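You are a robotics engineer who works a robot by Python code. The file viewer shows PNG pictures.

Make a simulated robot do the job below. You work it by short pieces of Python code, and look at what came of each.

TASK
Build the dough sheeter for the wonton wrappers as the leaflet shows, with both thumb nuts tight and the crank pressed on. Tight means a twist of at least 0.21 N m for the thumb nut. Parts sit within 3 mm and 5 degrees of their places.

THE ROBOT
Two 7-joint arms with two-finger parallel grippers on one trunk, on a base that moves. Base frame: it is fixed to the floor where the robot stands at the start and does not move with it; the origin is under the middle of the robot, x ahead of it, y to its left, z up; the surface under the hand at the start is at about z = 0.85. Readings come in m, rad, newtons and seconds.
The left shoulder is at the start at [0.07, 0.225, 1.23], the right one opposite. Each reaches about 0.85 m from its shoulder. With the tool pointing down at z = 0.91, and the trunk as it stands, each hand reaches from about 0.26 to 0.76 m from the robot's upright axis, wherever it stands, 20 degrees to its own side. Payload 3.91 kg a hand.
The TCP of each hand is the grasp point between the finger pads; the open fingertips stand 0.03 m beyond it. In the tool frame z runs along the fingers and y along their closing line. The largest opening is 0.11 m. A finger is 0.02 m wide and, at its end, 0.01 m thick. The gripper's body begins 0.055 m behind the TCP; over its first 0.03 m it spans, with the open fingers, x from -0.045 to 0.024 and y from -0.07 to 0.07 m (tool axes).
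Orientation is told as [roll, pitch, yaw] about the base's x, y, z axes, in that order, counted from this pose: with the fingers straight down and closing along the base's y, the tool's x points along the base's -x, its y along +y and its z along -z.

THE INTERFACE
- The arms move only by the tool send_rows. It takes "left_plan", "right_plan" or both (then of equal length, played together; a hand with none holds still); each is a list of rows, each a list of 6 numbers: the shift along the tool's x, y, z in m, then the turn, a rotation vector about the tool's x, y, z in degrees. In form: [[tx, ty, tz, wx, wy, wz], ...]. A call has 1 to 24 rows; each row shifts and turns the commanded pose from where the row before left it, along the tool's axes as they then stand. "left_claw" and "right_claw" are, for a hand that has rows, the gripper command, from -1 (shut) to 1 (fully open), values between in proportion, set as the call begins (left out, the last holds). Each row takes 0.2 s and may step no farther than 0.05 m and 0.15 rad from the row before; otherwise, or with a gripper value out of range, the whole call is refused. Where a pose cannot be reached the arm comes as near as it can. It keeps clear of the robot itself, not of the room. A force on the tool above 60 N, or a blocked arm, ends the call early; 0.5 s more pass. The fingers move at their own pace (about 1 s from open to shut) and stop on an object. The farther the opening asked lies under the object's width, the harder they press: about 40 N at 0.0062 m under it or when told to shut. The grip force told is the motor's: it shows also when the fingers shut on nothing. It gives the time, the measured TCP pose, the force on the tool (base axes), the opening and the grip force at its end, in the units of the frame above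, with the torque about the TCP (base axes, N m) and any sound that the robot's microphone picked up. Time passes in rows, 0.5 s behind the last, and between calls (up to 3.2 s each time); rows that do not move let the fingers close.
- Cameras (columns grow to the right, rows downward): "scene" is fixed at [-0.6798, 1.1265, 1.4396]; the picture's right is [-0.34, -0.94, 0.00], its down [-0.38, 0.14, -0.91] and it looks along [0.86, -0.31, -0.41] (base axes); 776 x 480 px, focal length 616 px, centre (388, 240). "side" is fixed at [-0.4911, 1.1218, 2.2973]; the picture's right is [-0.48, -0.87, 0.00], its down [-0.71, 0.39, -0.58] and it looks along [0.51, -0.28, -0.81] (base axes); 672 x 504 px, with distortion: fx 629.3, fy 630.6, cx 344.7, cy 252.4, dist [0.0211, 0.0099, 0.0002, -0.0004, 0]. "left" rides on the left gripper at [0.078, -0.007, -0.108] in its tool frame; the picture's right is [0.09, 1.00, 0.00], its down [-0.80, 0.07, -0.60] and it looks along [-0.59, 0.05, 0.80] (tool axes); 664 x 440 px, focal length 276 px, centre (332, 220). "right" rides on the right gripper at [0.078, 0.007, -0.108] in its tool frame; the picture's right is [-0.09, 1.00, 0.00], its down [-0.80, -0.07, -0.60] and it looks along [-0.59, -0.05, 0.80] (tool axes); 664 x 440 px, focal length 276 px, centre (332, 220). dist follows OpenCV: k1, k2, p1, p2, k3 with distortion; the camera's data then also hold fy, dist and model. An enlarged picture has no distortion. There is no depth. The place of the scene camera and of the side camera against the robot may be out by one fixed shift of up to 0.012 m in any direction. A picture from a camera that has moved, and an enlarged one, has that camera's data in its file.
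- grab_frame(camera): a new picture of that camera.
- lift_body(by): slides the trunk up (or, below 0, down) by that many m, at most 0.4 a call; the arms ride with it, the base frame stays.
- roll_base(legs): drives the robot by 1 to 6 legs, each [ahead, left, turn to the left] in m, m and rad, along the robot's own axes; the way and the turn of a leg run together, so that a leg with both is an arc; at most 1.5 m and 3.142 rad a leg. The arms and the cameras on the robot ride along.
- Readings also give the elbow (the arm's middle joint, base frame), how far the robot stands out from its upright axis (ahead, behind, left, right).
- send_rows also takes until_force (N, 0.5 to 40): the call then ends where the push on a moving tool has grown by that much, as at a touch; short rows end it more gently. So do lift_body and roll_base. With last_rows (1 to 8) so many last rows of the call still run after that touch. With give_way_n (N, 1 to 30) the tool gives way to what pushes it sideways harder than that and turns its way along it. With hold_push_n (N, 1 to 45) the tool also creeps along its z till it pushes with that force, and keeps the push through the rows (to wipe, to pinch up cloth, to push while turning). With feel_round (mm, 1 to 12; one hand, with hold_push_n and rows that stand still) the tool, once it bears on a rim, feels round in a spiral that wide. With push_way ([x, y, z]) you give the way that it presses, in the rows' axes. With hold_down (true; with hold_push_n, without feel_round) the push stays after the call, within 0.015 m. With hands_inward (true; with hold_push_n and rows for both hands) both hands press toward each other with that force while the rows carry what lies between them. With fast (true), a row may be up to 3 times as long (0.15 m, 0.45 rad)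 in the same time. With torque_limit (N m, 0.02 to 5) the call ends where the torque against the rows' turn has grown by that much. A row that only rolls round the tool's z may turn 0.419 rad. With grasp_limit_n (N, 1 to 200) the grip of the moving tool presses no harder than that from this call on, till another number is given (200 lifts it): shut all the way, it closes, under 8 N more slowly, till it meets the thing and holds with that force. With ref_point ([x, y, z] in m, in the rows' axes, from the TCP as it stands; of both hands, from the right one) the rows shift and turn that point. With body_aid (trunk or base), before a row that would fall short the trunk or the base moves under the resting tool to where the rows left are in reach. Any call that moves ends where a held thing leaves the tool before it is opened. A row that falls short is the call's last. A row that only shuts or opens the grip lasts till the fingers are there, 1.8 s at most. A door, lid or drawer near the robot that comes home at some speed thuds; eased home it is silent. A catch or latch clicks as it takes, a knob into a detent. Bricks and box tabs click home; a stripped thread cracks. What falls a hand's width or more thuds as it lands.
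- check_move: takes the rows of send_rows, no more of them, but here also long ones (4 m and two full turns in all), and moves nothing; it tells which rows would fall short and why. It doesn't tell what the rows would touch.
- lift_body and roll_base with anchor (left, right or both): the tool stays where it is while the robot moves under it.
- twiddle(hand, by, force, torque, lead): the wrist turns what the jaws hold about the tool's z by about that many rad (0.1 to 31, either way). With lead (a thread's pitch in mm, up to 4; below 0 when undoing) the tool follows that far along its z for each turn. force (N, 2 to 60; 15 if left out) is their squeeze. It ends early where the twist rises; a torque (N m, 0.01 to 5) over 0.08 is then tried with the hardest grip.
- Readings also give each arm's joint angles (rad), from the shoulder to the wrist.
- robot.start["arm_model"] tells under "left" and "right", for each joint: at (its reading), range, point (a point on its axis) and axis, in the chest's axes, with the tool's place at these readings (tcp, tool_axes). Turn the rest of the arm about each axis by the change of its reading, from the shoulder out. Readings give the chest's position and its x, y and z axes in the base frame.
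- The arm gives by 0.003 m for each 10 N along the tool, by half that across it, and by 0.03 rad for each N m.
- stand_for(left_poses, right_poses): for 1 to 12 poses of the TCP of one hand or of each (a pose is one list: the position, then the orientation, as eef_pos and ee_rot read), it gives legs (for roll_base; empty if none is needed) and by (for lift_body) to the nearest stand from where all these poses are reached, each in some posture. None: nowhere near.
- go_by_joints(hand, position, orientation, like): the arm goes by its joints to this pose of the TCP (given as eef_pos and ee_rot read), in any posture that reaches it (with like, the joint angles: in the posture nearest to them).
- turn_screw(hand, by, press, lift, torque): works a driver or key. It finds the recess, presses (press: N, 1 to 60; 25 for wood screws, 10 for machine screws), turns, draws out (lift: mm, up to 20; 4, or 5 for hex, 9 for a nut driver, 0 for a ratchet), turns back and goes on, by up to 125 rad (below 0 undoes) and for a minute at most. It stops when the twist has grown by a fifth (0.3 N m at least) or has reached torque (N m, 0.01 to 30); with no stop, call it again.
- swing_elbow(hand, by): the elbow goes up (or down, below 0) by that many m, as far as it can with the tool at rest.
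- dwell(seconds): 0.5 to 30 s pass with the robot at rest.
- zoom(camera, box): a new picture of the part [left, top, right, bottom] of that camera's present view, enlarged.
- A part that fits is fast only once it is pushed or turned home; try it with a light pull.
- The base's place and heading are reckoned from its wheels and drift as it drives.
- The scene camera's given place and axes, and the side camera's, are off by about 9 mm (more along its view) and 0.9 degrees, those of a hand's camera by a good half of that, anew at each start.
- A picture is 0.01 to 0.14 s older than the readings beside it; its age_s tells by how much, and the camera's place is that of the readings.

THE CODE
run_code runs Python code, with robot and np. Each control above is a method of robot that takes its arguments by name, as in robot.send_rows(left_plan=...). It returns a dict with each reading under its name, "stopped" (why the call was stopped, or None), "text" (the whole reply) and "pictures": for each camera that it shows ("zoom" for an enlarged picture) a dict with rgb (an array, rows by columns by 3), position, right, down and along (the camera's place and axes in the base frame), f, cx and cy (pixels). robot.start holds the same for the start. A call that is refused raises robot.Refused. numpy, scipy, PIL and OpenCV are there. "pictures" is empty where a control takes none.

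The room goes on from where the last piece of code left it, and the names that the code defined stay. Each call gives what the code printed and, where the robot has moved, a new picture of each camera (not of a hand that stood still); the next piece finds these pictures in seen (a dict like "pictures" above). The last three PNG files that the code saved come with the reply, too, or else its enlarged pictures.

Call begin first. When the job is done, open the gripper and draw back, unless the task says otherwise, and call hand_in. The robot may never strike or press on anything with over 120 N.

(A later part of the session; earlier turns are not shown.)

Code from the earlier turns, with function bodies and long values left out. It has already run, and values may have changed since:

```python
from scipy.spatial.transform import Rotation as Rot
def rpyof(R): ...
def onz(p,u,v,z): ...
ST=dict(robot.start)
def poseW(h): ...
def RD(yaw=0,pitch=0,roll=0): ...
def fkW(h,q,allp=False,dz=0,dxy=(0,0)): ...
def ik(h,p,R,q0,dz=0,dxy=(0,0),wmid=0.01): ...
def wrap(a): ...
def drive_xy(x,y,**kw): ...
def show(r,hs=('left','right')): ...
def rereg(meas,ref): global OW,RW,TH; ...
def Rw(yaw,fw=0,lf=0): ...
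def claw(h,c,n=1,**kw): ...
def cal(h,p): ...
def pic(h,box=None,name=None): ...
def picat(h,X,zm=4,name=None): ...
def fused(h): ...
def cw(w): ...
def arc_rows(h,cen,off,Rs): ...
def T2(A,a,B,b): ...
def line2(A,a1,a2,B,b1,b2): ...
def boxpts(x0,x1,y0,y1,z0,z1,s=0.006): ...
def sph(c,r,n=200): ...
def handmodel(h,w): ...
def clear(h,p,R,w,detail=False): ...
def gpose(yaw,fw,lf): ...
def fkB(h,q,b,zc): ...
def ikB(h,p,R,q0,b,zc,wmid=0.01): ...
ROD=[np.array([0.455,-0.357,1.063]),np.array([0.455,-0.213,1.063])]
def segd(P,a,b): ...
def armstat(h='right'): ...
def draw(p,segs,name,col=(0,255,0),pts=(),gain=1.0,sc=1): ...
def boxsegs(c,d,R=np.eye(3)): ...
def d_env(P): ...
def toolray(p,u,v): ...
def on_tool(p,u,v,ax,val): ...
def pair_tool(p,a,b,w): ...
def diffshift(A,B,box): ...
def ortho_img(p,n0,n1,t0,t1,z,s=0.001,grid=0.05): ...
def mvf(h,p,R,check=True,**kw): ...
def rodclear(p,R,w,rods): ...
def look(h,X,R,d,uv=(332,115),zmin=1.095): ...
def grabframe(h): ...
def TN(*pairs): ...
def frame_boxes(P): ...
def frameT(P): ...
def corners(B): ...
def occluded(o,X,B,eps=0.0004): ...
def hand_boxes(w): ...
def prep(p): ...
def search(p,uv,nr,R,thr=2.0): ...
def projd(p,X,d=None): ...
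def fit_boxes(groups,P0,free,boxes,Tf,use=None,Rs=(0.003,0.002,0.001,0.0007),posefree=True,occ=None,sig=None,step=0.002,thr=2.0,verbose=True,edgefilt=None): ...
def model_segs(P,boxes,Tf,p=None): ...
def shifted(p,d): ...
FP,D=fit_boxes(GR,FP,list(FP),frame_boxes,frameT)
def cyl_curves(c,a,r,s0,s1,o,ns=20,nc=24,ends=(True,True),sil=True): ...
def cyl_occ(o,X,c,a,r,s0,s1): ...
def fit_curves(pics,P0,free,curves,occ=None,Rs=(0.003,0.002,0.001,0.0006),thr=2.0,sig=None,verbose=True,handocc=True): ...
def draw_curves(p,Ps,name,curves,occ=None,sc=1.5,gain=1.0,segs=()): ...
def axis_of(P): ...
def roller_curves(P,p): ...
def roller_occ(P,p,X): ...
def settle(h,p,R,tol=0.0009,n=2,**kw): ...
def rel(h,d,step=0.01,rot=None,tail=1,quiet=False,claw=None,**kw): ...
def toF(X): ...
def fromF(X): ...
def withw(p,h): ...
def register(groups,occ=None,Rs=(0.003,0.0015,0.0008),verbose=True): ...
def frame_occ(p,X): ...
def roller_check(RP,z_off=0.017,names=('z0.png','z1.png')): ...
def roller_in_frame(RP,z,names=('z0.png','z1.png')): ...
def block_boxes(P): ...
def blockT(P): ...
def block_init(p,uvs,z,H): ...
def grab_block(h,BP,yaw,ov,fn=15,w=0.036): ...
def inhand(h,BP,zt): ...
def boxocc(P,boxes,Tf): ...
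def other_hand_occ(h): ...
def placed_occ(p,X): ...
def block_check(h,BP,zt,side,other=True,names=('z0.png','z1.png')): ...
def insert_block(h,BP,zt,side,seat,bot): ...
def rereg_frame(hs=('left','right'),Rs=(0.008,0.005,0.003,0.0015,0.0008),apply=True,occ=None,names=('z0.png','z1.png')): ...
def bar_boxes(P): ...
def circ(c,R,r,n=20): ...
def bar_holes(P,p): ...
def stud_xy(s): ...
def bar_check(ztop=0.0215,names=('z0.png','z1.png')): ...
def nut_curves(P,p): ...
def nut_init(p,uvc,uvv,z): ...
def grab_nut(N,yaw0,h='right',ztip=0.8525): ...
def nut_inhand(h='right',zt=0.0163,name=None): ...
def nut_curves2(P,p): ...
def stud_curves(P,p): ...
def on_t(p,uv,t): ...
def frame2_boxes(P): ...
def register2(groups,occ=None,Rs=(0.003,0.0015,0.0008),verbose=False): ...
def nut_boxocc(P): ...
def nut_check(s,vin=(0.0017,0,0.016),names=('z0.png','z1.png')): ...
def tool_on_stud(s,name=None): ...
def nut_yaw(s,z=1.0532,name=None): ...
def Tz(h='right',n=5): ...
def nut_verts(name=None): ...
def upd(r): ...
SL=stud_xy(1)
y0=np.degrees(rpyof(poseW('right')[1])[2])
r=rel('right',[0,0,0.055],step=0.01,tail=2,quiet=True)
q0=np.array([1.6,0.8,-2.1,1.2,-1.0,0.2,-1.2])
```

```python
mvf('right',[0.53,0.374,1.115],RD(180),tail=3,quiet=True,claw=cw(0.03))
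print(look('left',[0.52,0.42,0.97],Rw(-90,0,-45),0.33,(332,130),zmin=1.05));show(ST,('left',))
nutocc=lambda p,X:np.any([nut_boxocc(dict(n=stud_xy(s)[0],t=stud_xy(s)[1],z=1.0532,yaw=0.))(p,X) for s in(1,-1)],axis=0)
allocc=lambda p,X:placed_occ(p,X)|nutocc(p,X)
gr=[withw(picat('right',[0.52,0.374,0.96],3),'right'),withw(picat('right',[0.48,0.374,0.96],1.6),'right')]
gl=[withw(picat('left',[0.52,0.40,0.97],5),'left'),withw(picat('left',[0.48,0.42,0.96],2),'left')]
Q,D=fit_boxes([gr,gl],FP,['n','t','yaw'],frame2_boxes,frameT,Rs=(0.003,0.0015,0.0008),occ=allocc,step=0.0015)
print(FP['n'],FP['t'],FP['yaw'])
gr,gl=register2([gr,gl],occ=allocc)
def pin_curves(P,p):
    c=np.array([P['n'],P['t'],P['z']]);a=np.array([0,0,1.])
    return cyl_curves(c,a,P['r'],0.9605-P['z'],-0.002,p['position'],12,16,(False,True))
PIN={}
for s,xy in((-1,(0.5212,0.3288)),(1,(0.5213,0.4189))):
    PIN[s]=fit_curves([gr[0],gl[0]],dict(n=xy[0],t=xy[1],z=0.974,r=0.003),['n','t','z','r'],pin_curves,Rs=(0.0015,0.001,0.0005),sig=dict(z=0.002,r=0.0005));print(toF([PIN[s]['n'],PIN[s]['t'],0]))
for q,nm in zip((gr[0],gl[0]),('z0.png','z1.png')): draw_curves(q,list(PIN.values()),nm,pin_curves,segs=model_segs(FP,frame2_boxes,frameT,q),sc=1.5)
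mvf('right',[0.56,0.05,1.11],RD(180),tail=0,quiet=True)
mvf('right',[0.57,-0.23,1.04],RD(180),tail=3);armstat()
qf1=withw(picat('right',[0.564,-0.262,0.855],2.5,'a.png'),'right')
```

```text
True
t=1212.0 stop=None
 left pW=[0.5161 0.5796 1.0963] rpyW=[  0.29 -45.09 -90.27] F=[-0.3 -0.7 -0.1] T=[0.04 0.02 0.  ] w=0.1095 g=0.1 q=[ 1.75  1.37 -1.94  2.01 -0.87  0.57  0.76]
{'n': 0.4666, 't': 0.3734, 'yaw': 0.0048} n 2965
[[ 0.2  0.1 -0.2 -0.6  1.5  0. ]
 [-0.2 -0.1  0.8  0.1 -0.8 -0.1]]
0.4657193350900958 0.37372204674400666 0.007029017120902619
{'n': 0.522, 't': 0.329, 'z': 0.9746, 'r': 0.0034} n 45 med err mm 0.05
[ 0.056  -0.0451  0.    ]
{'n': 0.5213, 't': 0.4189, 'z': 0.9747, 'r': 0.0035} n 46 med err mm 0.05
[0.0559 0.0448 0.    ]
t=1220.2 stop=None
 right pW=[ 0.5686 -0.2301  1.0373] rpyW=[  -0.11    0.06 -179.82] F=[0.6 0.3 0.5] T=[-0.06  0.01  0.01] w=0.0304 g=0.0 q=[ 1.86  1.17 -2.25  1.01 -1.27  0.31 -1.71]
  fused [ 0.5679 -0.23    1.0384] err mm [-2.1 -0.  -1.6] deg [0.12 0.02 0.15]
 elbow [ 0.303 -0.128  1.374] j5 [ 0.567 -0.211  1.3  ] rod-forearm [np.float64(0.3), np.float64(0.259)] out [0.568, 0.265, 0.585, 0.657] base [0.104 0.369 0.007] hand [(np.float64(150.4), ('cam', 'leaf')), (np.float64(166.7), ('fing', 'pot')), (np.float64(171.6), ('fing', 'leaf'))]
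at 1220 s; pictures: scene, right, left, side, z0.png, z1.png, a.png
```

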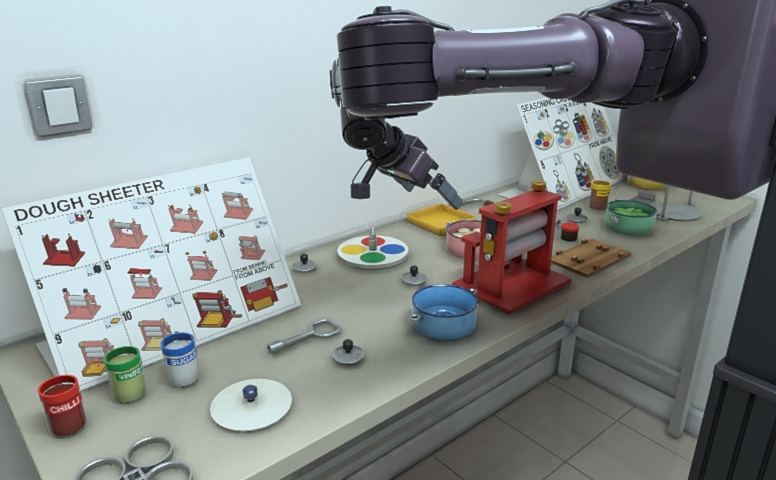

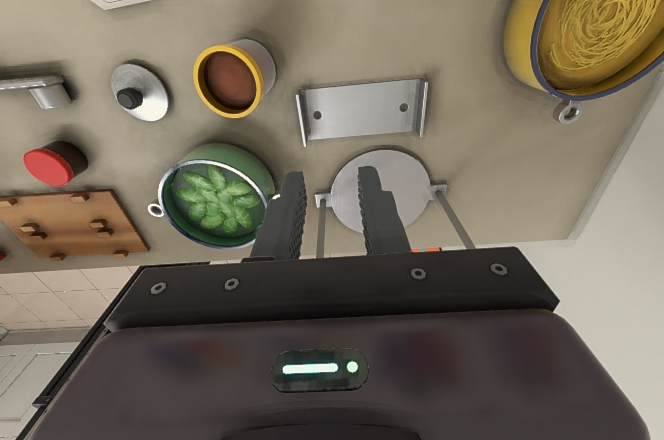

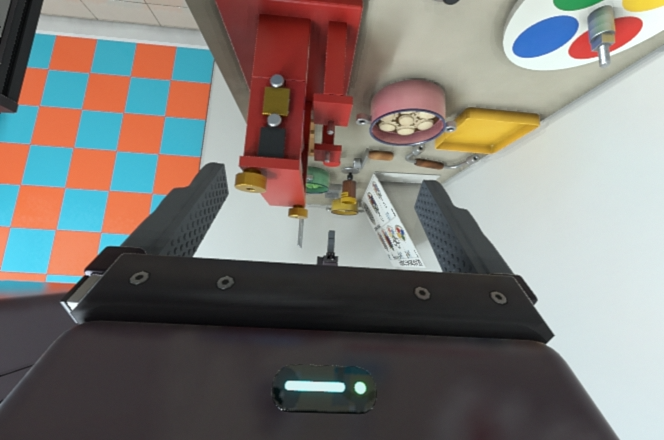

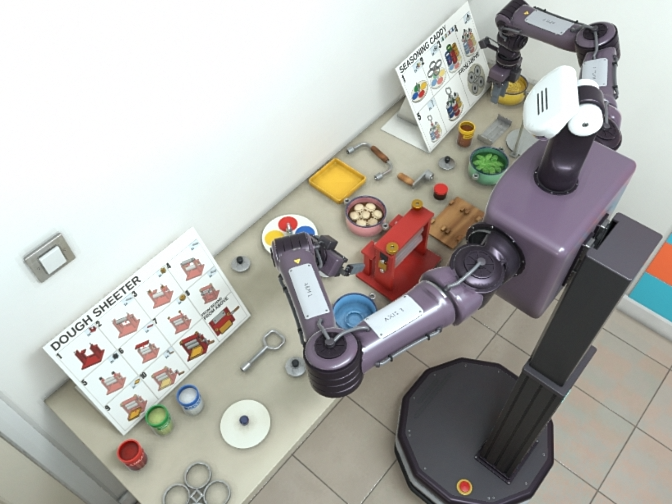

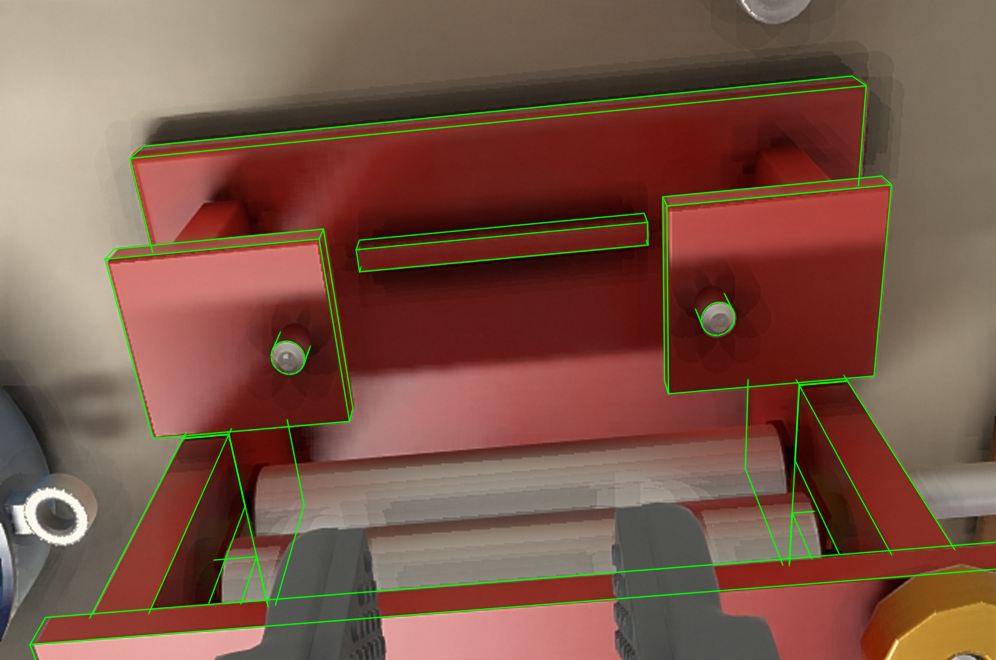

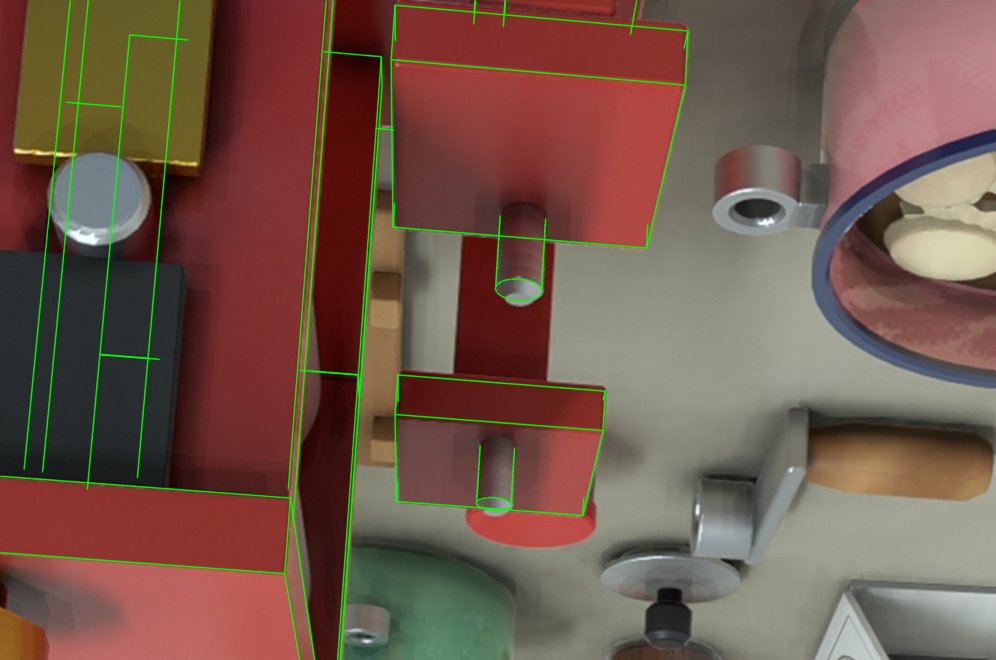

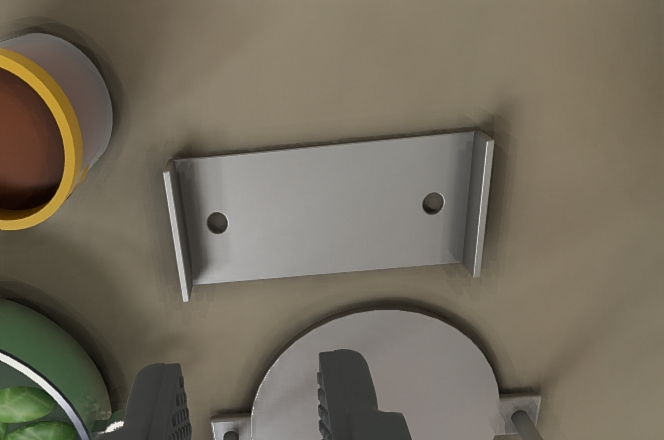

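```python
def feed_boxes(P):
    a,b,tw,T,H=P['a'],P['b'],P['tw'],P['T'],P['H']
    return np.array([(-a,a,-b+tw,b-tw,-T,0),(-a,a,-b,-b+tw,-T,H),(-a,a,b-tw,b,-T,H)])
def feed_holes(P,p):
    t,R=blockT(P);L=[circ(t+R@[P['hx'],s*P['hy'],0],R,P['rh']) for s in(1,-1)]
    return [np.concatenate([l[i] for l in L]) for i in range(3)]
h1=onz(qf1,217,222,0.8525);h2=onz(qf1,433,203,0.8525);print(h1,h2)
c=(h1+h2)/2;FD=dict(n=c[0],t=c[1],z=0.8525,yaw=np.arctan2(-(h1-h2)[0],(h1-h2)[1]),a=0.025,b=0.06,tw=0.003,T=0.003,H=0.021,rx=0.,ry=0.,hx=0.,hy=0.045,rh=0.004)
mvf('right',[0.585,-0.205,0.97],RD(180),tail=3,quiet=True);armstat()
qf2=withw(picat('right',[0.564,-0.25,0.855],2),'right')
FD,D=fit_boxes([[qf1],[qf2]],FD,['n','t','z','yaw','a','b','tw','H'],feed_boxes,blockT,Rs=(0.002,0.001,0.0005),step=0.002,posefree=True,sig=dict(z=0.001,tw=0.0005))
qs=[shifted(q,d) for q,d in zip((qf1,qf2),D)]
FD=fit_curves(qs,FD,['hx','hy','rh'],feed_holes,Rs=(0.001,0.0005))
for q,nm in zip(qs,('z0.png','z1.png')): draw_curves(q,[FD],nm,feed_holes,segs=model_segs(FD,feed_boxes,blockT,q),sc=1.5)
```

```text
[ 0.5651 -0.2139  0.8525] [ 0.5655 -0.3041  0.8525]
 elbow [ 0.33  -0.115  1.343] j5 [ 0.584 -0.183  1.231] rod-forearm [np.float64(0.274), np.float64(0.21)] out [0.586, 0.265, 0.585, 0.63] base [0.104 0.369 0.007] hand [(np.float64(102.2), ('cam', 'leaf')), (np.float64(123.9), ('fing', 'leaf')), (np.float64(150.6), ('body', 'leaf'))]
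{'n': 0.565, 't': -0.2593, 'z': 0.8526, 'yaw': 0.0048, 'a': 0.0257, 'b': 0.0617, 'tw': 0.0028, 'H': 0.0186} n 463
[[-0.1 -0.   0.1 -0.   0.1 -0. ]
 [ 0.1  0.  -0.2  0.1 -0.1  0. ]]
{'hx': 0.0, 'hy': 0.0447, 'rh': 0.0042} n 53 med err mm 0.11
at 1222 s; pictures: scene, right, side, z0.png, z1.png
```

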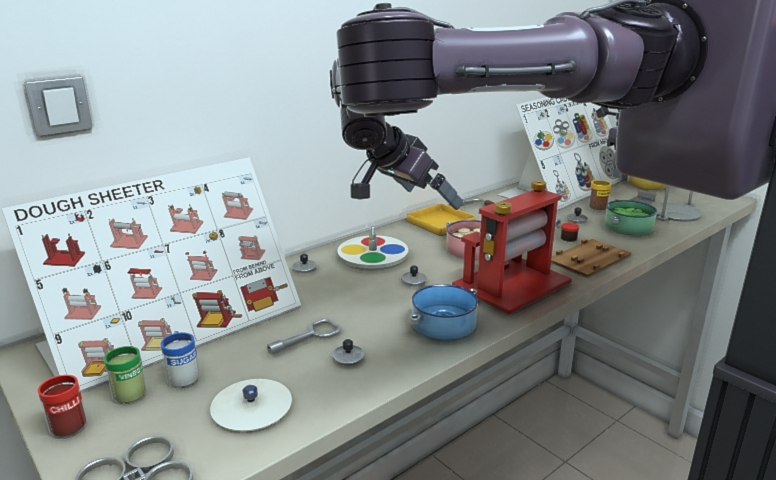

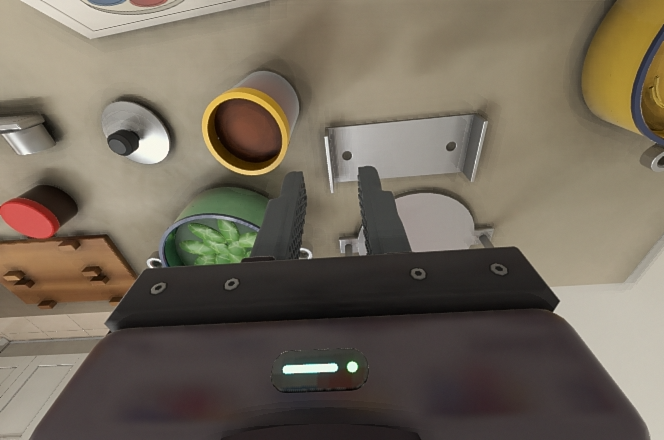

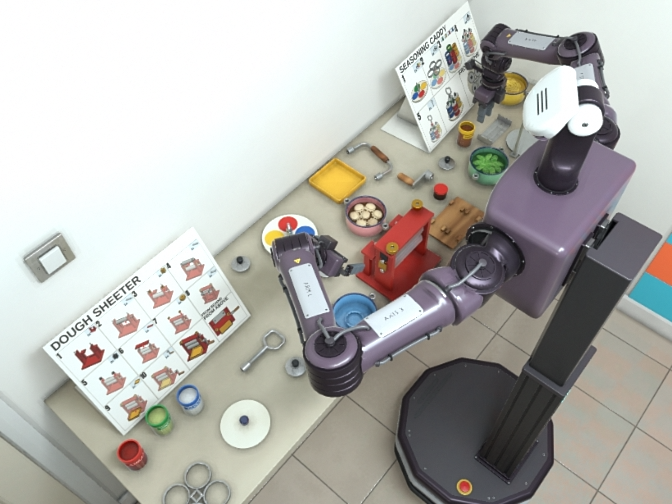

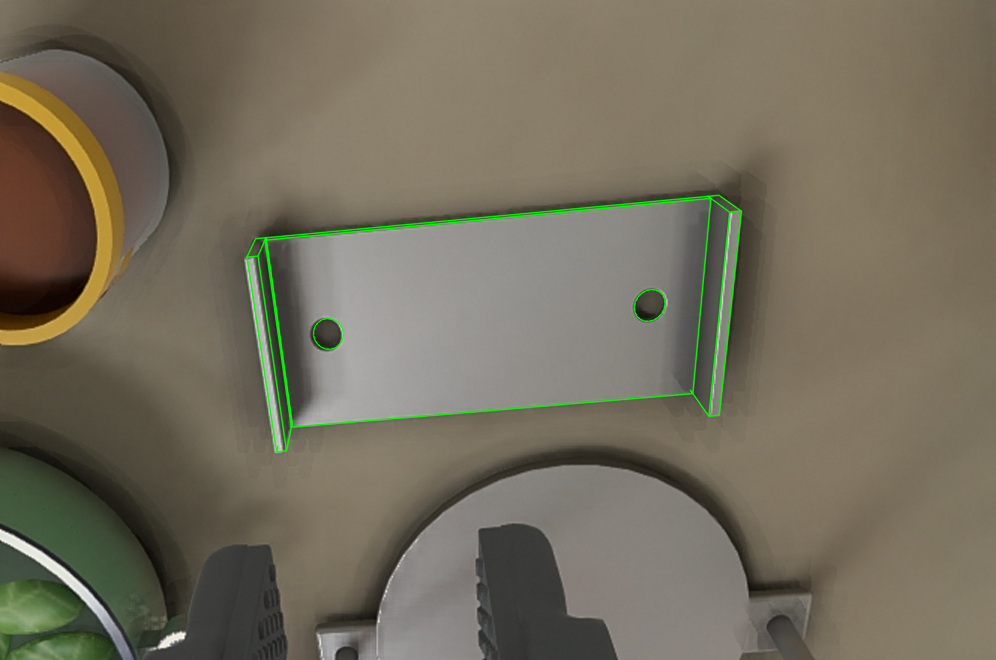

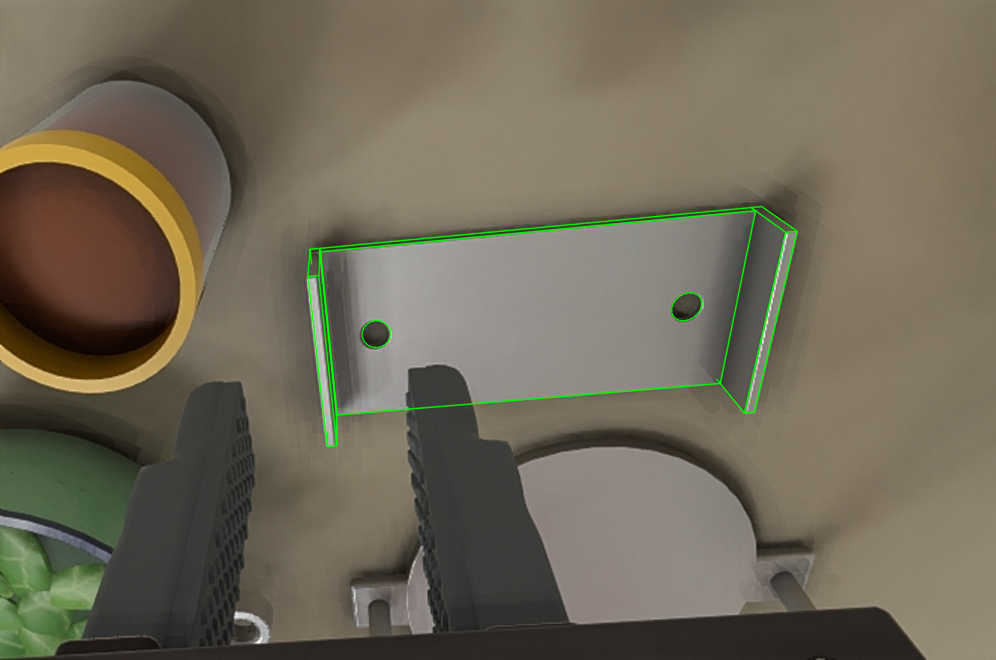

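```python
qf3=withw(pic('right'),'right')
def rim_curves(P,p): return circ(np.array([P['n'],P['t'],P['z']]),np.eye(3),P['r'],48)
res=[]
for z in (0.90,0.91,0.92,0.93,0.94):
    pts=np.array([onz(qf3,*uv,z) for uv in [(202,128),(245,88),(289,128),(255,175)]])
    a=np.array([onz(qf1,*uv,z) for uv in [(83,160),(0,47),(0,230)]])
    A=np.c_[2*pts[:,:2],np.ones(4)];s=np.linalg.lstsq(A,(pts[:,:2]**2).sum(1),rcond=None)[0];r_=np.sqrt(s[2]+s[0]**2+s[1]**2)
    print(z,s[:2],round(r_,4),np.linalg.norm(a[:,:2]-s[:2],axis=1))
```

```text
0.9 [ 0.6055 -0.1472] 0.0295 [0.0277 0.0319 0.0249]
0.91 [ 0.6088 -0.1507] 0.0279 [0.0269 0.0291 0.0255]
0.92 [ 0.6121 -0.1542] 0.0263 [0.0262 0.0264 0.026 ]
0.93 [ 0.6154 -0.1577] 0.0247 [0.0257 0.0236 0.0266]
0.94 [ 0.6186 -0.1612] 0.023 [0.0252 0.0209 0.0271]
at 1222 s; pictures: none, as the robot has not moved
```

```python
rel('left',[0,0.10,0.04],step=0.03,quiet=True,tail=0)
rel('right',[0,0,0.03],step=0.03,quiet=True,tail=0)
r=drive_xy(0.115,0.255);armstat()
q0=np.array(ST['right_joint angles'])
for p in ([0.58,-0.3195,0.885],[0.536,0.314,0.996]):
    q,e,m=ik('right',np.array(p),RD(180),q0);pts=fkW('right',q,True)[2]
    print(p,q.round(2),round(e,3),round(m,2),'elbow',pts[3].round(2),'j5',pts[4].round(2),[round(segd(x,pts[3],pts[4]),3) for x in ROD],clear('right',np.array(p),RD(180),0.02,True)[:2])
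mvf('right',[0.58,-0.3195,0.96],RD(180),tail=3,claw=cw(0.018))
qf4=withw(picat('right',[0.564,-0.27,0.855],2),'right')
FD2,D=fit_boxes([[qf4]],FD,['n','t','yaw'],feed_boxes,blockT,Rs=(0.004,0.002,0.001,0.0005),step=0.002,posefree=False)
draw_curves(qf4,[FD2],'z0.png',feed_holes,segs=model_segs(FD2,feed_boxes,blockT,qf4),sc=1.5)
```

```text
base [0.1095 0.2534 0.0055] None
 elbow [ 0.333 -0.237  1.355] j5 [ 0.595 -0.303  1.262] rod-forearm [np.float64(0.244), np.float64(0.245)] out [0.586, 0.265, 0.583, 0.632] base [0.109 0.253 0.006] hand [(np.float64(75.5), ('fing', 'pot')), (np.float64(108.8), ('cam', 'leaf')), (np.float64(130.6), ('fing', 'leaf'))]
[0.58, -0.3195, 0.885] [ 1.19  1.03 -1.75  0.8  -1.06  0.19 -1.73] 0.0 0.4 elbow [ 0.34 -0.22  1.28] j5 [ 0.58 -0.31  1.15] [np.float64(0.153), np.float64(0.152)] [(np.float64(41.4), ('body', 'pot')), (np.float64(46.7), ('fing', 'pot'))]
[0.536, 0.314, 0.996] [ 1.7  -0.05 -2.03  1.5  -1.12  0.16 -0.01] 0.0 0.35 elbow [0.48 0.06 1.38] j5 [0.52 0.31 1.26] [np.float64(0.523), np.float64(0.418)] [(np.float64(159.4), ('cam', 'leaf')), (np.float64(180.8), ('fing', 'leaf'))]
t=1227.4 stop=None
 right pW=[ 0.5796 -0.3163  0.962 ] rpyW=[  0.06   0.06 179.95] F=[-0.2 -1.   0. ] T=[ 0.04 -0.01 -0.02] w=0.0182 g=0.1 q=[ 1.6   1.14 -2.13  1.05 -1.11  0.26 -1.6 ]
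  fused [ 0.5794 -0.3163  0.9628] err mm [-0.6  3.2  2.8] deg [-0.09 -0.05  0.02]
{'n': 0.5641, 't': -0.2595, 'yaw': 0.0061} n 197
at 1227 s; pictures: scene, right, left, side, z0.png
```

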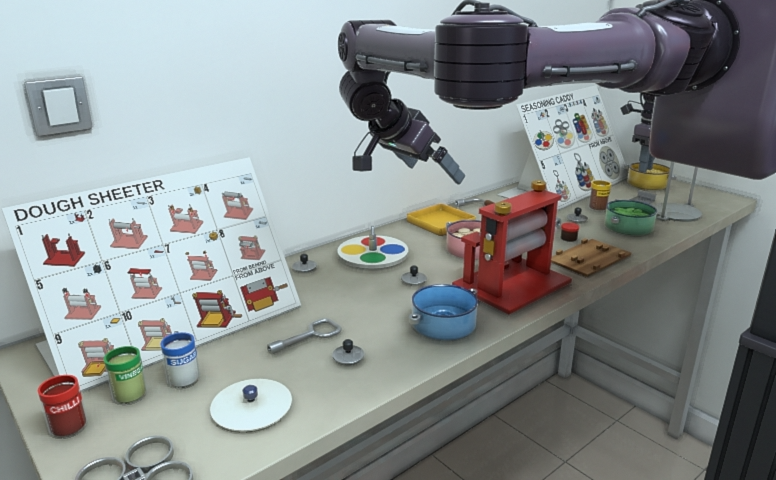

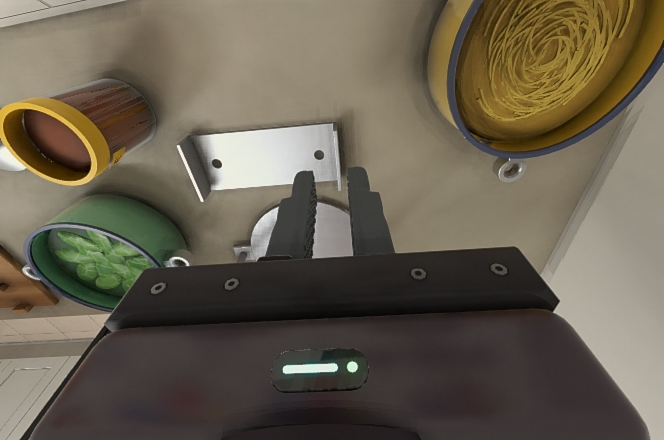

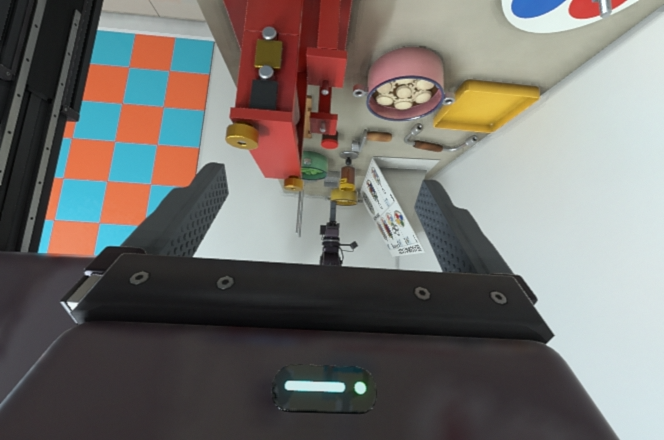

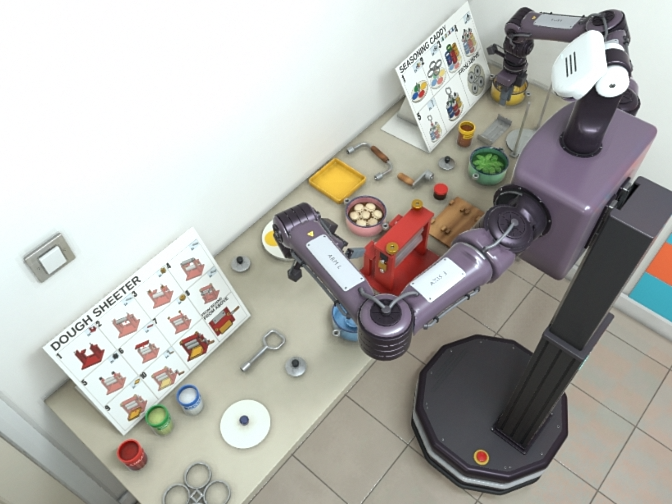

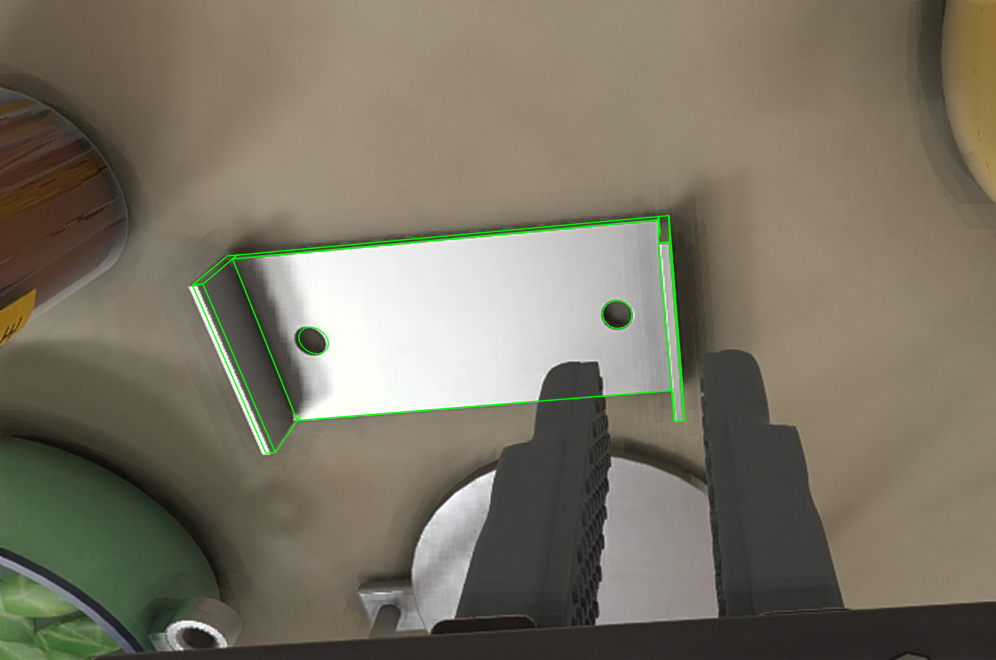

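```python
t_,R_=blockT(FD2);G=t_+R_@[0.015,-0.0603,0.0325]
tp,tR=fused('right');d=G-tp;print(d)
rel('right',[d[0],d[1],d[2]+0.022],rot=[0,0,np.degrees(wrap(FD2['yaw']+np.pi-rpyof(tR)[2]))],step=0.012,tail=3,quiet=True)
q=withw(picat('right',t_+[0,-0.02,0],2),'right')
FD2,D=fit_boxes([[q]],FD2,['n','t','yaw'],feed_boxes,blockT,Rs=(0.002,0.001,0.0005),step=0.002,posefree=False)
t_,R_=blockT(FD2);G=t_+R_@[0.015,-0.0603,0.0325];d=G-q['tp'];print(d)
rel('right',[d[0],d[1],-0.004],step=0.004,tail=0,quiet=True)
r=rel('right',[0,0,d[2]+0.004],step=0.003,until_force=3,tail=2)
pic('right',[166,90,400,245],'z0.png')
if not r['stopped']:
    r=claw('right',-1,6,grasp_limit_n=35);show(r,('right',))
    H1=pic('right',[140,110,400,282])
    r=rel('right',[0,0,0.006],step=0.002,tail=5);H2=pic('right',[140,110,400,282],'z1.png')
```

```text
[ 0.0001 -0.0033 -0.0776]
{'n': 0.5641, 't': -0.2597, 'yaw': 0.0072} n 160
[-0.0012  0.0014 -0.021 ]
t=1231.6 stop=None
 right pW=[ 0.5792 -0.3201  0.8829] rpyW=[   0.17   -0.11 -179.36] F=[-1.5 -0.1  0.2] T=[0.02 0.02 0.01] w=0.0182 g=0.0 q=[ 1.36  1.01 -2.12  0.87 -0.91  0.35 -1.57]
t=1234.0 stop=None
 right pW=[ 0.5797 -0.3199  0.8831] rpyW=[   0.17   -0.11 -179.48] F=[0.1 0.3 0.4] T=[ 0.04 -0.05 -0.02] w=0.0018 g=40.1 q=[ 1.36  1.01 -2.12  0.87 -0.91  0.35 -1.57]
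t=1236.5 stop=None
 right pW=[ 0.5797 -0.321   0.89  ] rpyW=[   0.34    0.06 -179.48] F=[ 0.5 -0.3 -0.8] T=[-0.04 -0.    0.  ] w=0.0018 g=39.7 q=[ 1.38  1.03 -2.12  0.88 -0.92  0.34 -1.58]
at 1236 s; pictures: scene, right, side, z0.png, z1.png
```

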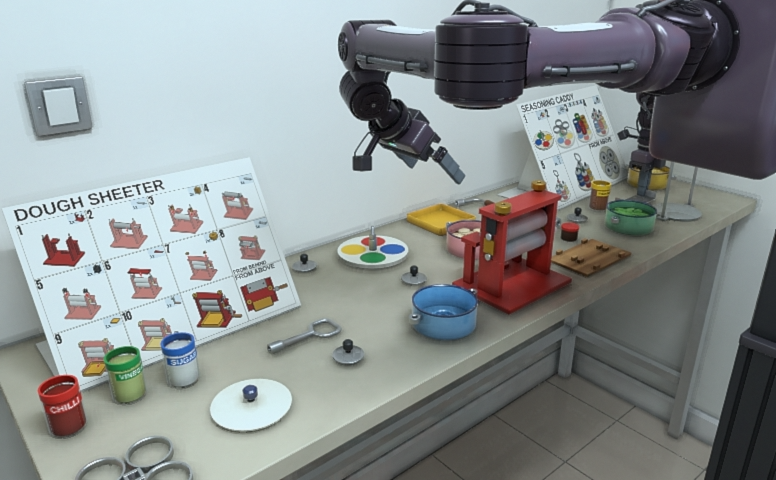

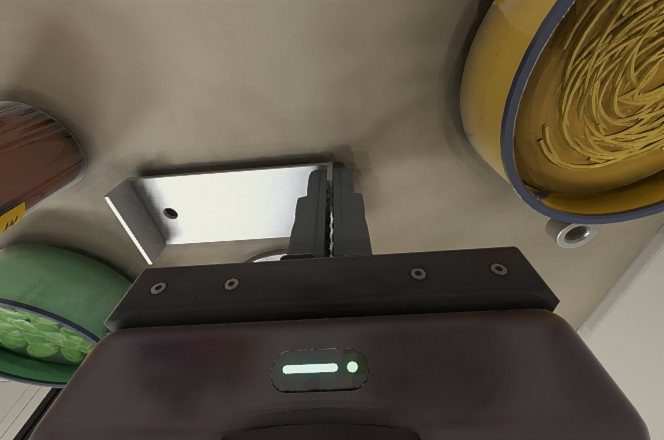

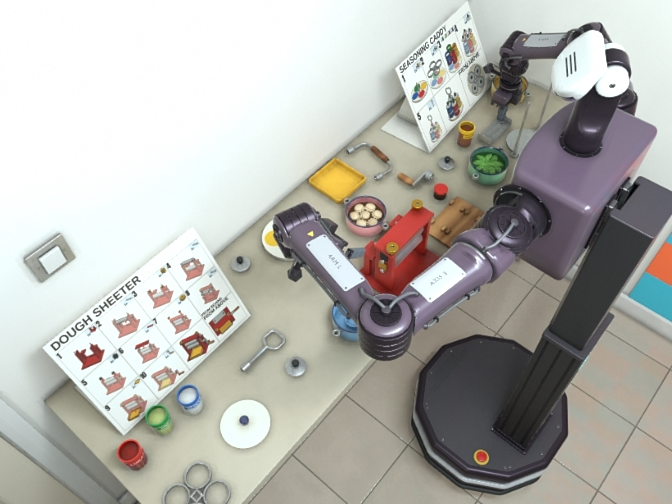

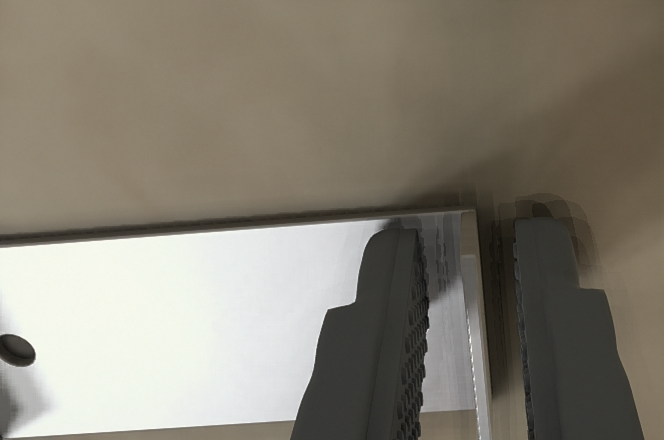

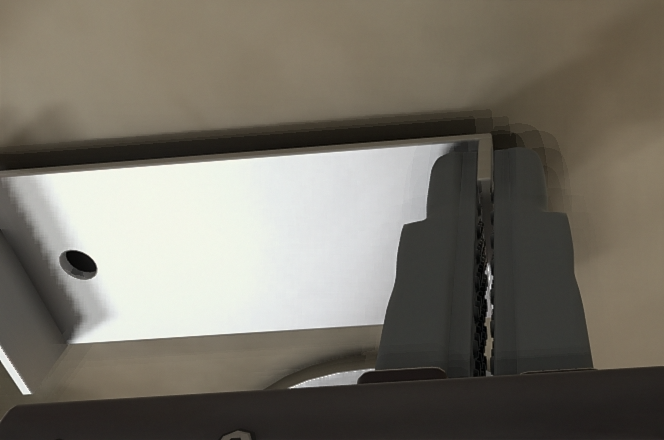

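```python
r=rel('right',[0,0,0.135],step=0.015,tail=2,quiet=True)
def feed_in(tp,tR,rel_=None):
    if rel_ is None: rel_=FIN
    t=tp+tR@rel_[0];R=tR@rel_[1];e=Rot.from_matrix(R).as_euler('xyz')
    return dict(FD,n=t[0],t=t[1],z=t[2],rx=e[0],ry=e[1],yaw=e[2])
FIN=(np.array([-0.015,-0.0603,0.031]),RD(180).T)
q=withw(pic('right',[80,120,400,332]),'right')
P0=feed_in(q['tp'],q['tR'])
P,_=fit_boxes([[q]],P0,['n','t','z','yaw','rx','ry'],feed_boxes,blockT,Rs=(0.002,0.001,0.0005),step=0.002,posefree=False,sig=dict(t=0.001,z=0.001,ry=0.01,rx=0.03,yaw=0.01,n=0.002))
print({k:round(P0[k],4) for k in ['n','t','z','yaw','rx','ry']})
draw_curves(q,[P],'z0.png',feed_holes,segs=model_segs(P,feed_boxes,blockT,q),sc=1.5)
mvf('right',[0.60,0.05,1.03],RD(180.4),step=0.025,tail=0,quiet=True)
mvf('right',[0.585,0.314,1.03],RD(180.4),step=0.025,tail=3)
print(look('left',[0.53,0.42,0.975],Rw(-90,0,-40),0.30,(332,130),zmin=1.05));show(ST,('left',))
```

```text
{'n': 0.5647, 't': -0.2581, 'z': 0.9944, 'yaw': 0.0062, 'rx': -0.0005, 'ry': -0.0041} n 158
{'n': np.float64(0.5633), 't': np.float64(-0.2588), 'z': np.float64(0.9945), 'yaw': np.float64(0.0083), 'rx': np.float64(-0.0054), 'ry': np.float64(0.0015)}
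t=1245.9 stop=None
 right pW=[0.5864 0.3132 1.0267] rpyW=[  -0.06    0.11 -179.59] F=[-0.8 -0.4 -0.2] T=[-0.02  0.02  0.  ] w=0.0018 g=40.1 q=[ 1.71 -0.02 -1.94  1.36 -1.23  0.21 -0.18]
  fused [0.5862 0.3129 1.0278] err mm [ 1.2 -1.1 -2.2] deg [-0.01 -0.14 -0.04]
True
t=1247.6 stop=None
 left pW=[0.5264 0.5437 1.0994] rpyW=[  0.06 -40.28 -90.15] F=[0.  0.5 0.9] T=[-0.01  0.   -0.02] w=0.1095 g=0.0 q=[ 1.78  1.45 -1.9   1.89 -1.12  0.61  0.53]
at 1248 s; pictures: scene, right, left, side, z0.png
```

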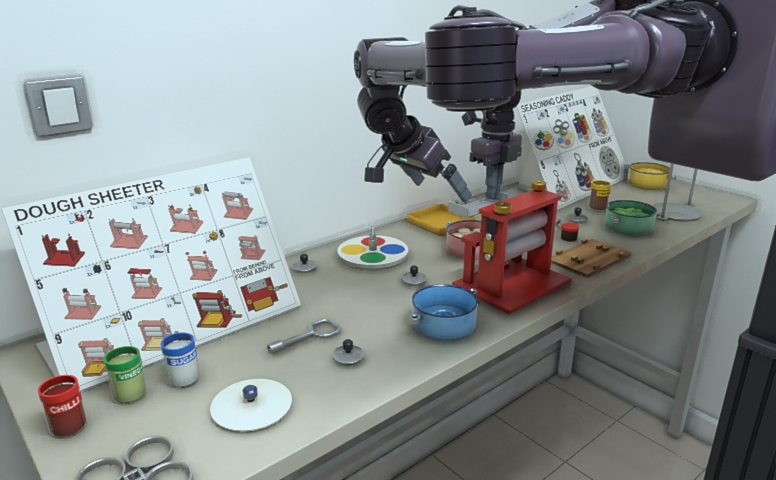

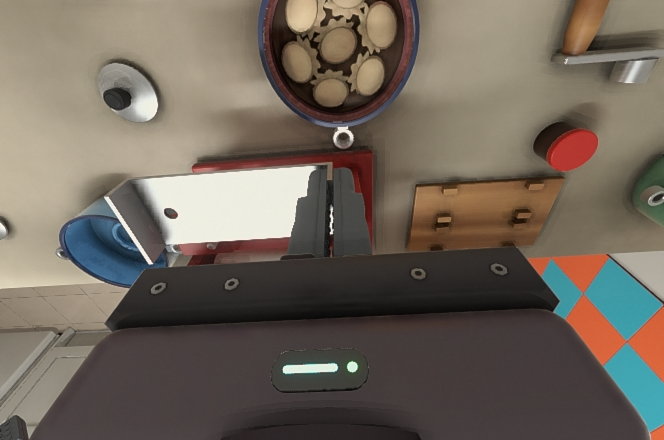

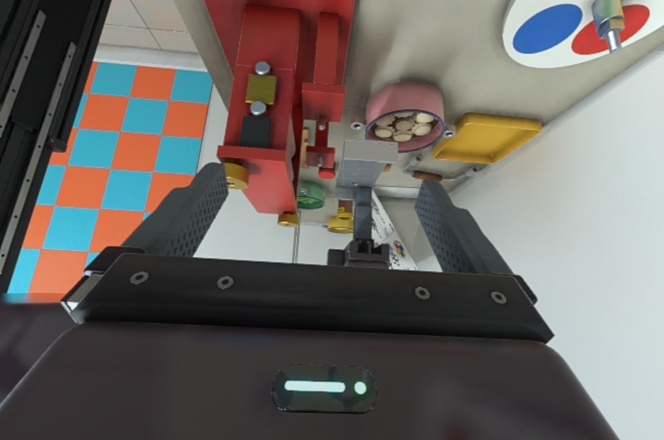

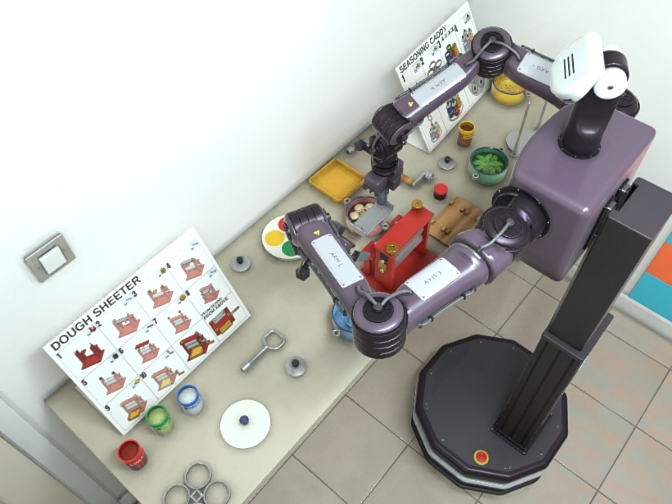

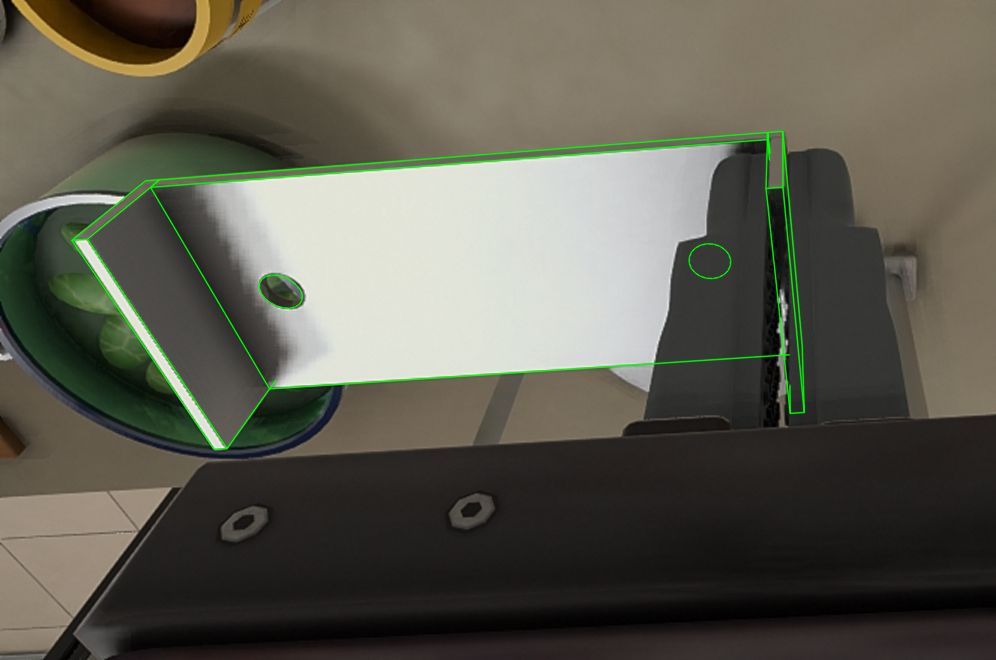

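```python
FIN=(q['tR'].T@(blockT(P)[0]-q['tp']),q['tR'].T@blockT(P)[1]);print(FIN[0])
def feed_check(names=('z0.png','z1.png'),first=False):
    tp,tR=fused('right');P=feed_in(tp,tR);fo=boxocc(P,feed_boxes,blockT);oh=other_hand_occ('right');t=blockT(P)[0]
    gr=[withw(pic('right',[80,90,400,302]),'right')]
    gl=[withw(picat('left',[(t[0]+0.521)/2,0.42,t[2]-0.005],5),'left'),withw(picat('left',[0.49,0.42,0.96],2),'left')]
    gr[0]['own']=True
    oc=lambda p,X:allocc(p,X)|fo(p,X)|(np.zeros(len(X),bool) if p.get('own') else oh(p,X))
    if first:
        Q,D=fit_boxes([gr,gl],FP,['n','t','yaw'],frame2_boxes,frameT,Rs=(0.005,0.003,0.0015,0.0008),occ=oc,step=0.0015)
        L=np.array([[0,0.1,0],[0,-0.1,0],[0.1,0,0],[-0.1,0,0]]);t1,R1=frameT(Q);t0,R0=frameT(FP);rereg(t1+L@R1.T,t0+L@R0.T);return
    gr,gl=register2([gr,gl],occ=oc);gr[0]['own']=True
    P=feed_in(gr[0]['tp'],gr[0]['tR'])
    P,_=fit_boxes([gr,gl[:1]],P,['n','t','z','yaw','rx','ry'],feed_boxes,blockT,Rs=(0.002,0.001,0.0005),step=0.0015,posefree=False,occ=lambda p,X:(np.zeros(len(X),bool) if p.get('own') else oh(p,X)),sig=dict(t=0.002,z=0.002,ry=0.01,rx=0.02,yaw=0.01,n=0.002),verbose=False)
    t,R=blockT(P);E={}
    for s in(1,-1):
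        h=t+R@[0,s*0.045,-0.003];E[s]=h-fromF([0.056,s*0.045,0.9755]);print('left' if s>0 else 'right','hole - pin tip',E[s])
    print('in tool',gr[0]['tR'].T@(t-gr[0]['tp']),'tilt',P['rx'].round(4),P['ry'].round(4))
    for q,nm in zip((gr[0],gl[0]),names): draw_curves(q,[P],nm,feed_holes,segs=model_segs(P,feed_boxes,blockT,q)+model_segs(FP,frame2_boxes,frameT,q),sc=1.5)
    return P,E
feed_check(first=True)
P,E=feed_check()
```

```text
[-0.0136 -0.0609  0.031 ]
{'n': 0.4654, 't': 0.3724, 'yaw': 0.0047} n 1368
[[ 0.8 -0.1 -0.2 -0.2 -0.6 -0.3]
 [-0.8  0.1  1.5 -0.2  1.5 -0.4]]
rot 0.13164828205582393 shift [0.0003 0.0013] resid [0. 0. 0. 0.]
left hole - pin tip [0.0501 0.0021 0.0175]
right hole - pin tip [0.0503 0.0021 0.0166]
in tool [-0.0141 -0.0612  0.0318] tilt 0.0093 -0.0048
at 1248 s; pictures: z0.png, z1.png
```

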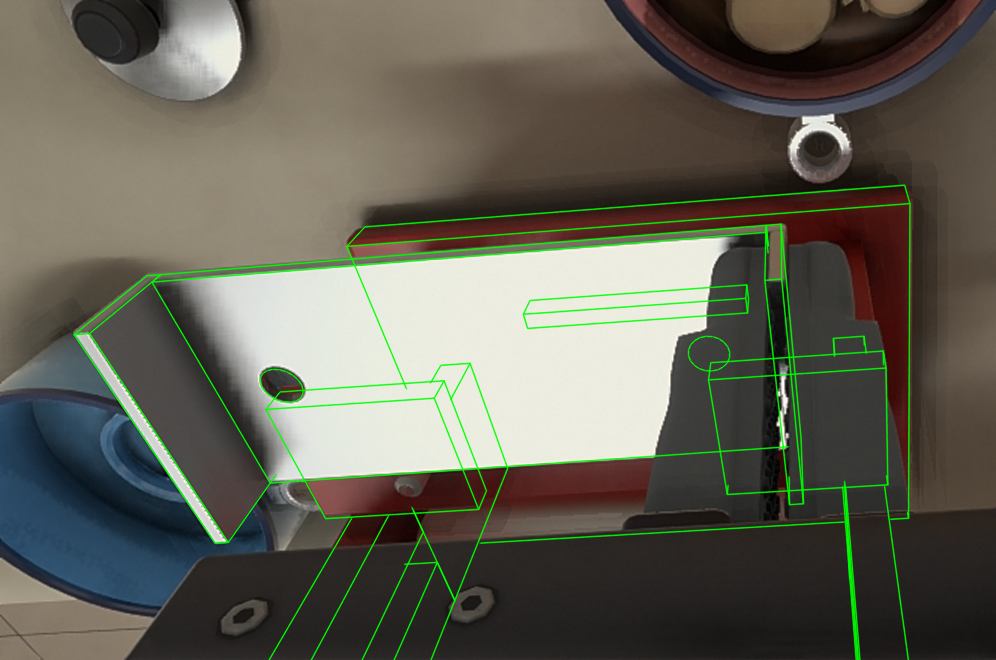

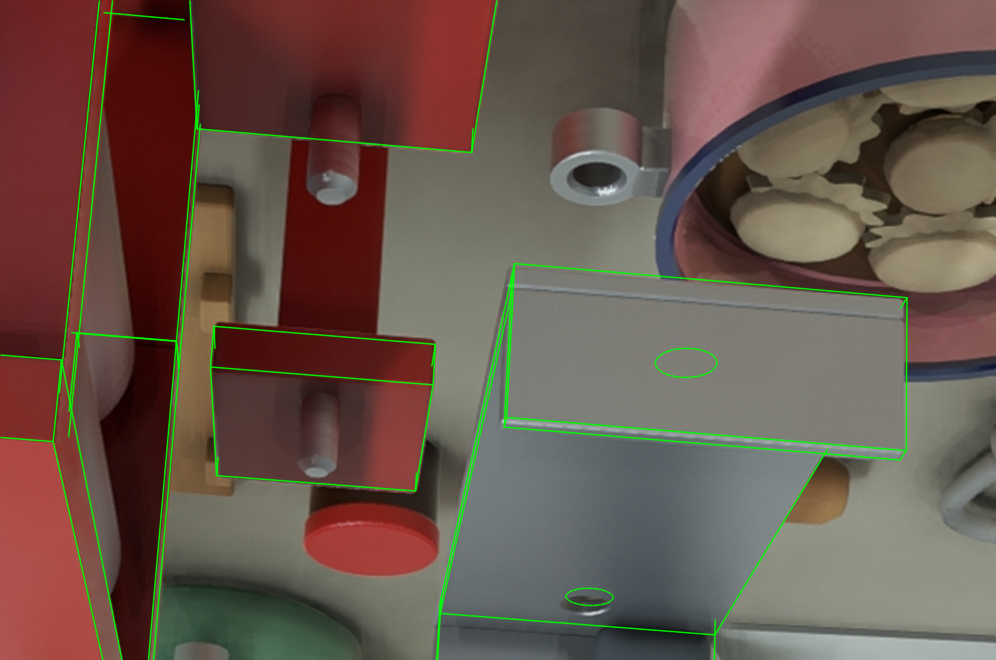

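```python
r=rel('right',[-0.03,-0.002,-0.010],step=0.01,tail=0,until_force=4,quiet=True)
r=rel('right',[-0.0195,0,-0.002],step=0.004,tail=3,until_force=3)
P,E=feed_check()
```

```text
t=1251.0 stop=None
 right pW=[0.5387 0.3154 1.0147] rpyW=[  -0.06    0.11 -179.46] F=[ 0.5 -0.3 -1.2] T=[-0.06 -0.01  0.  ] w=0.0018 g=40.0 q=[ 1.68  0.01 -1.92  1.54 -1.23  0.12 -0.05]
left hole - pin tip [0.0022 0.0019 0.0059]
right hole - pin tip [0.0021 0.0019 0.0054]
in tool [-0.0139 -0.0611  0.0315] tilt 0.0064 -0.0037
at 1251 s; pictures: scene, right, side, z0.png, z1.png
```

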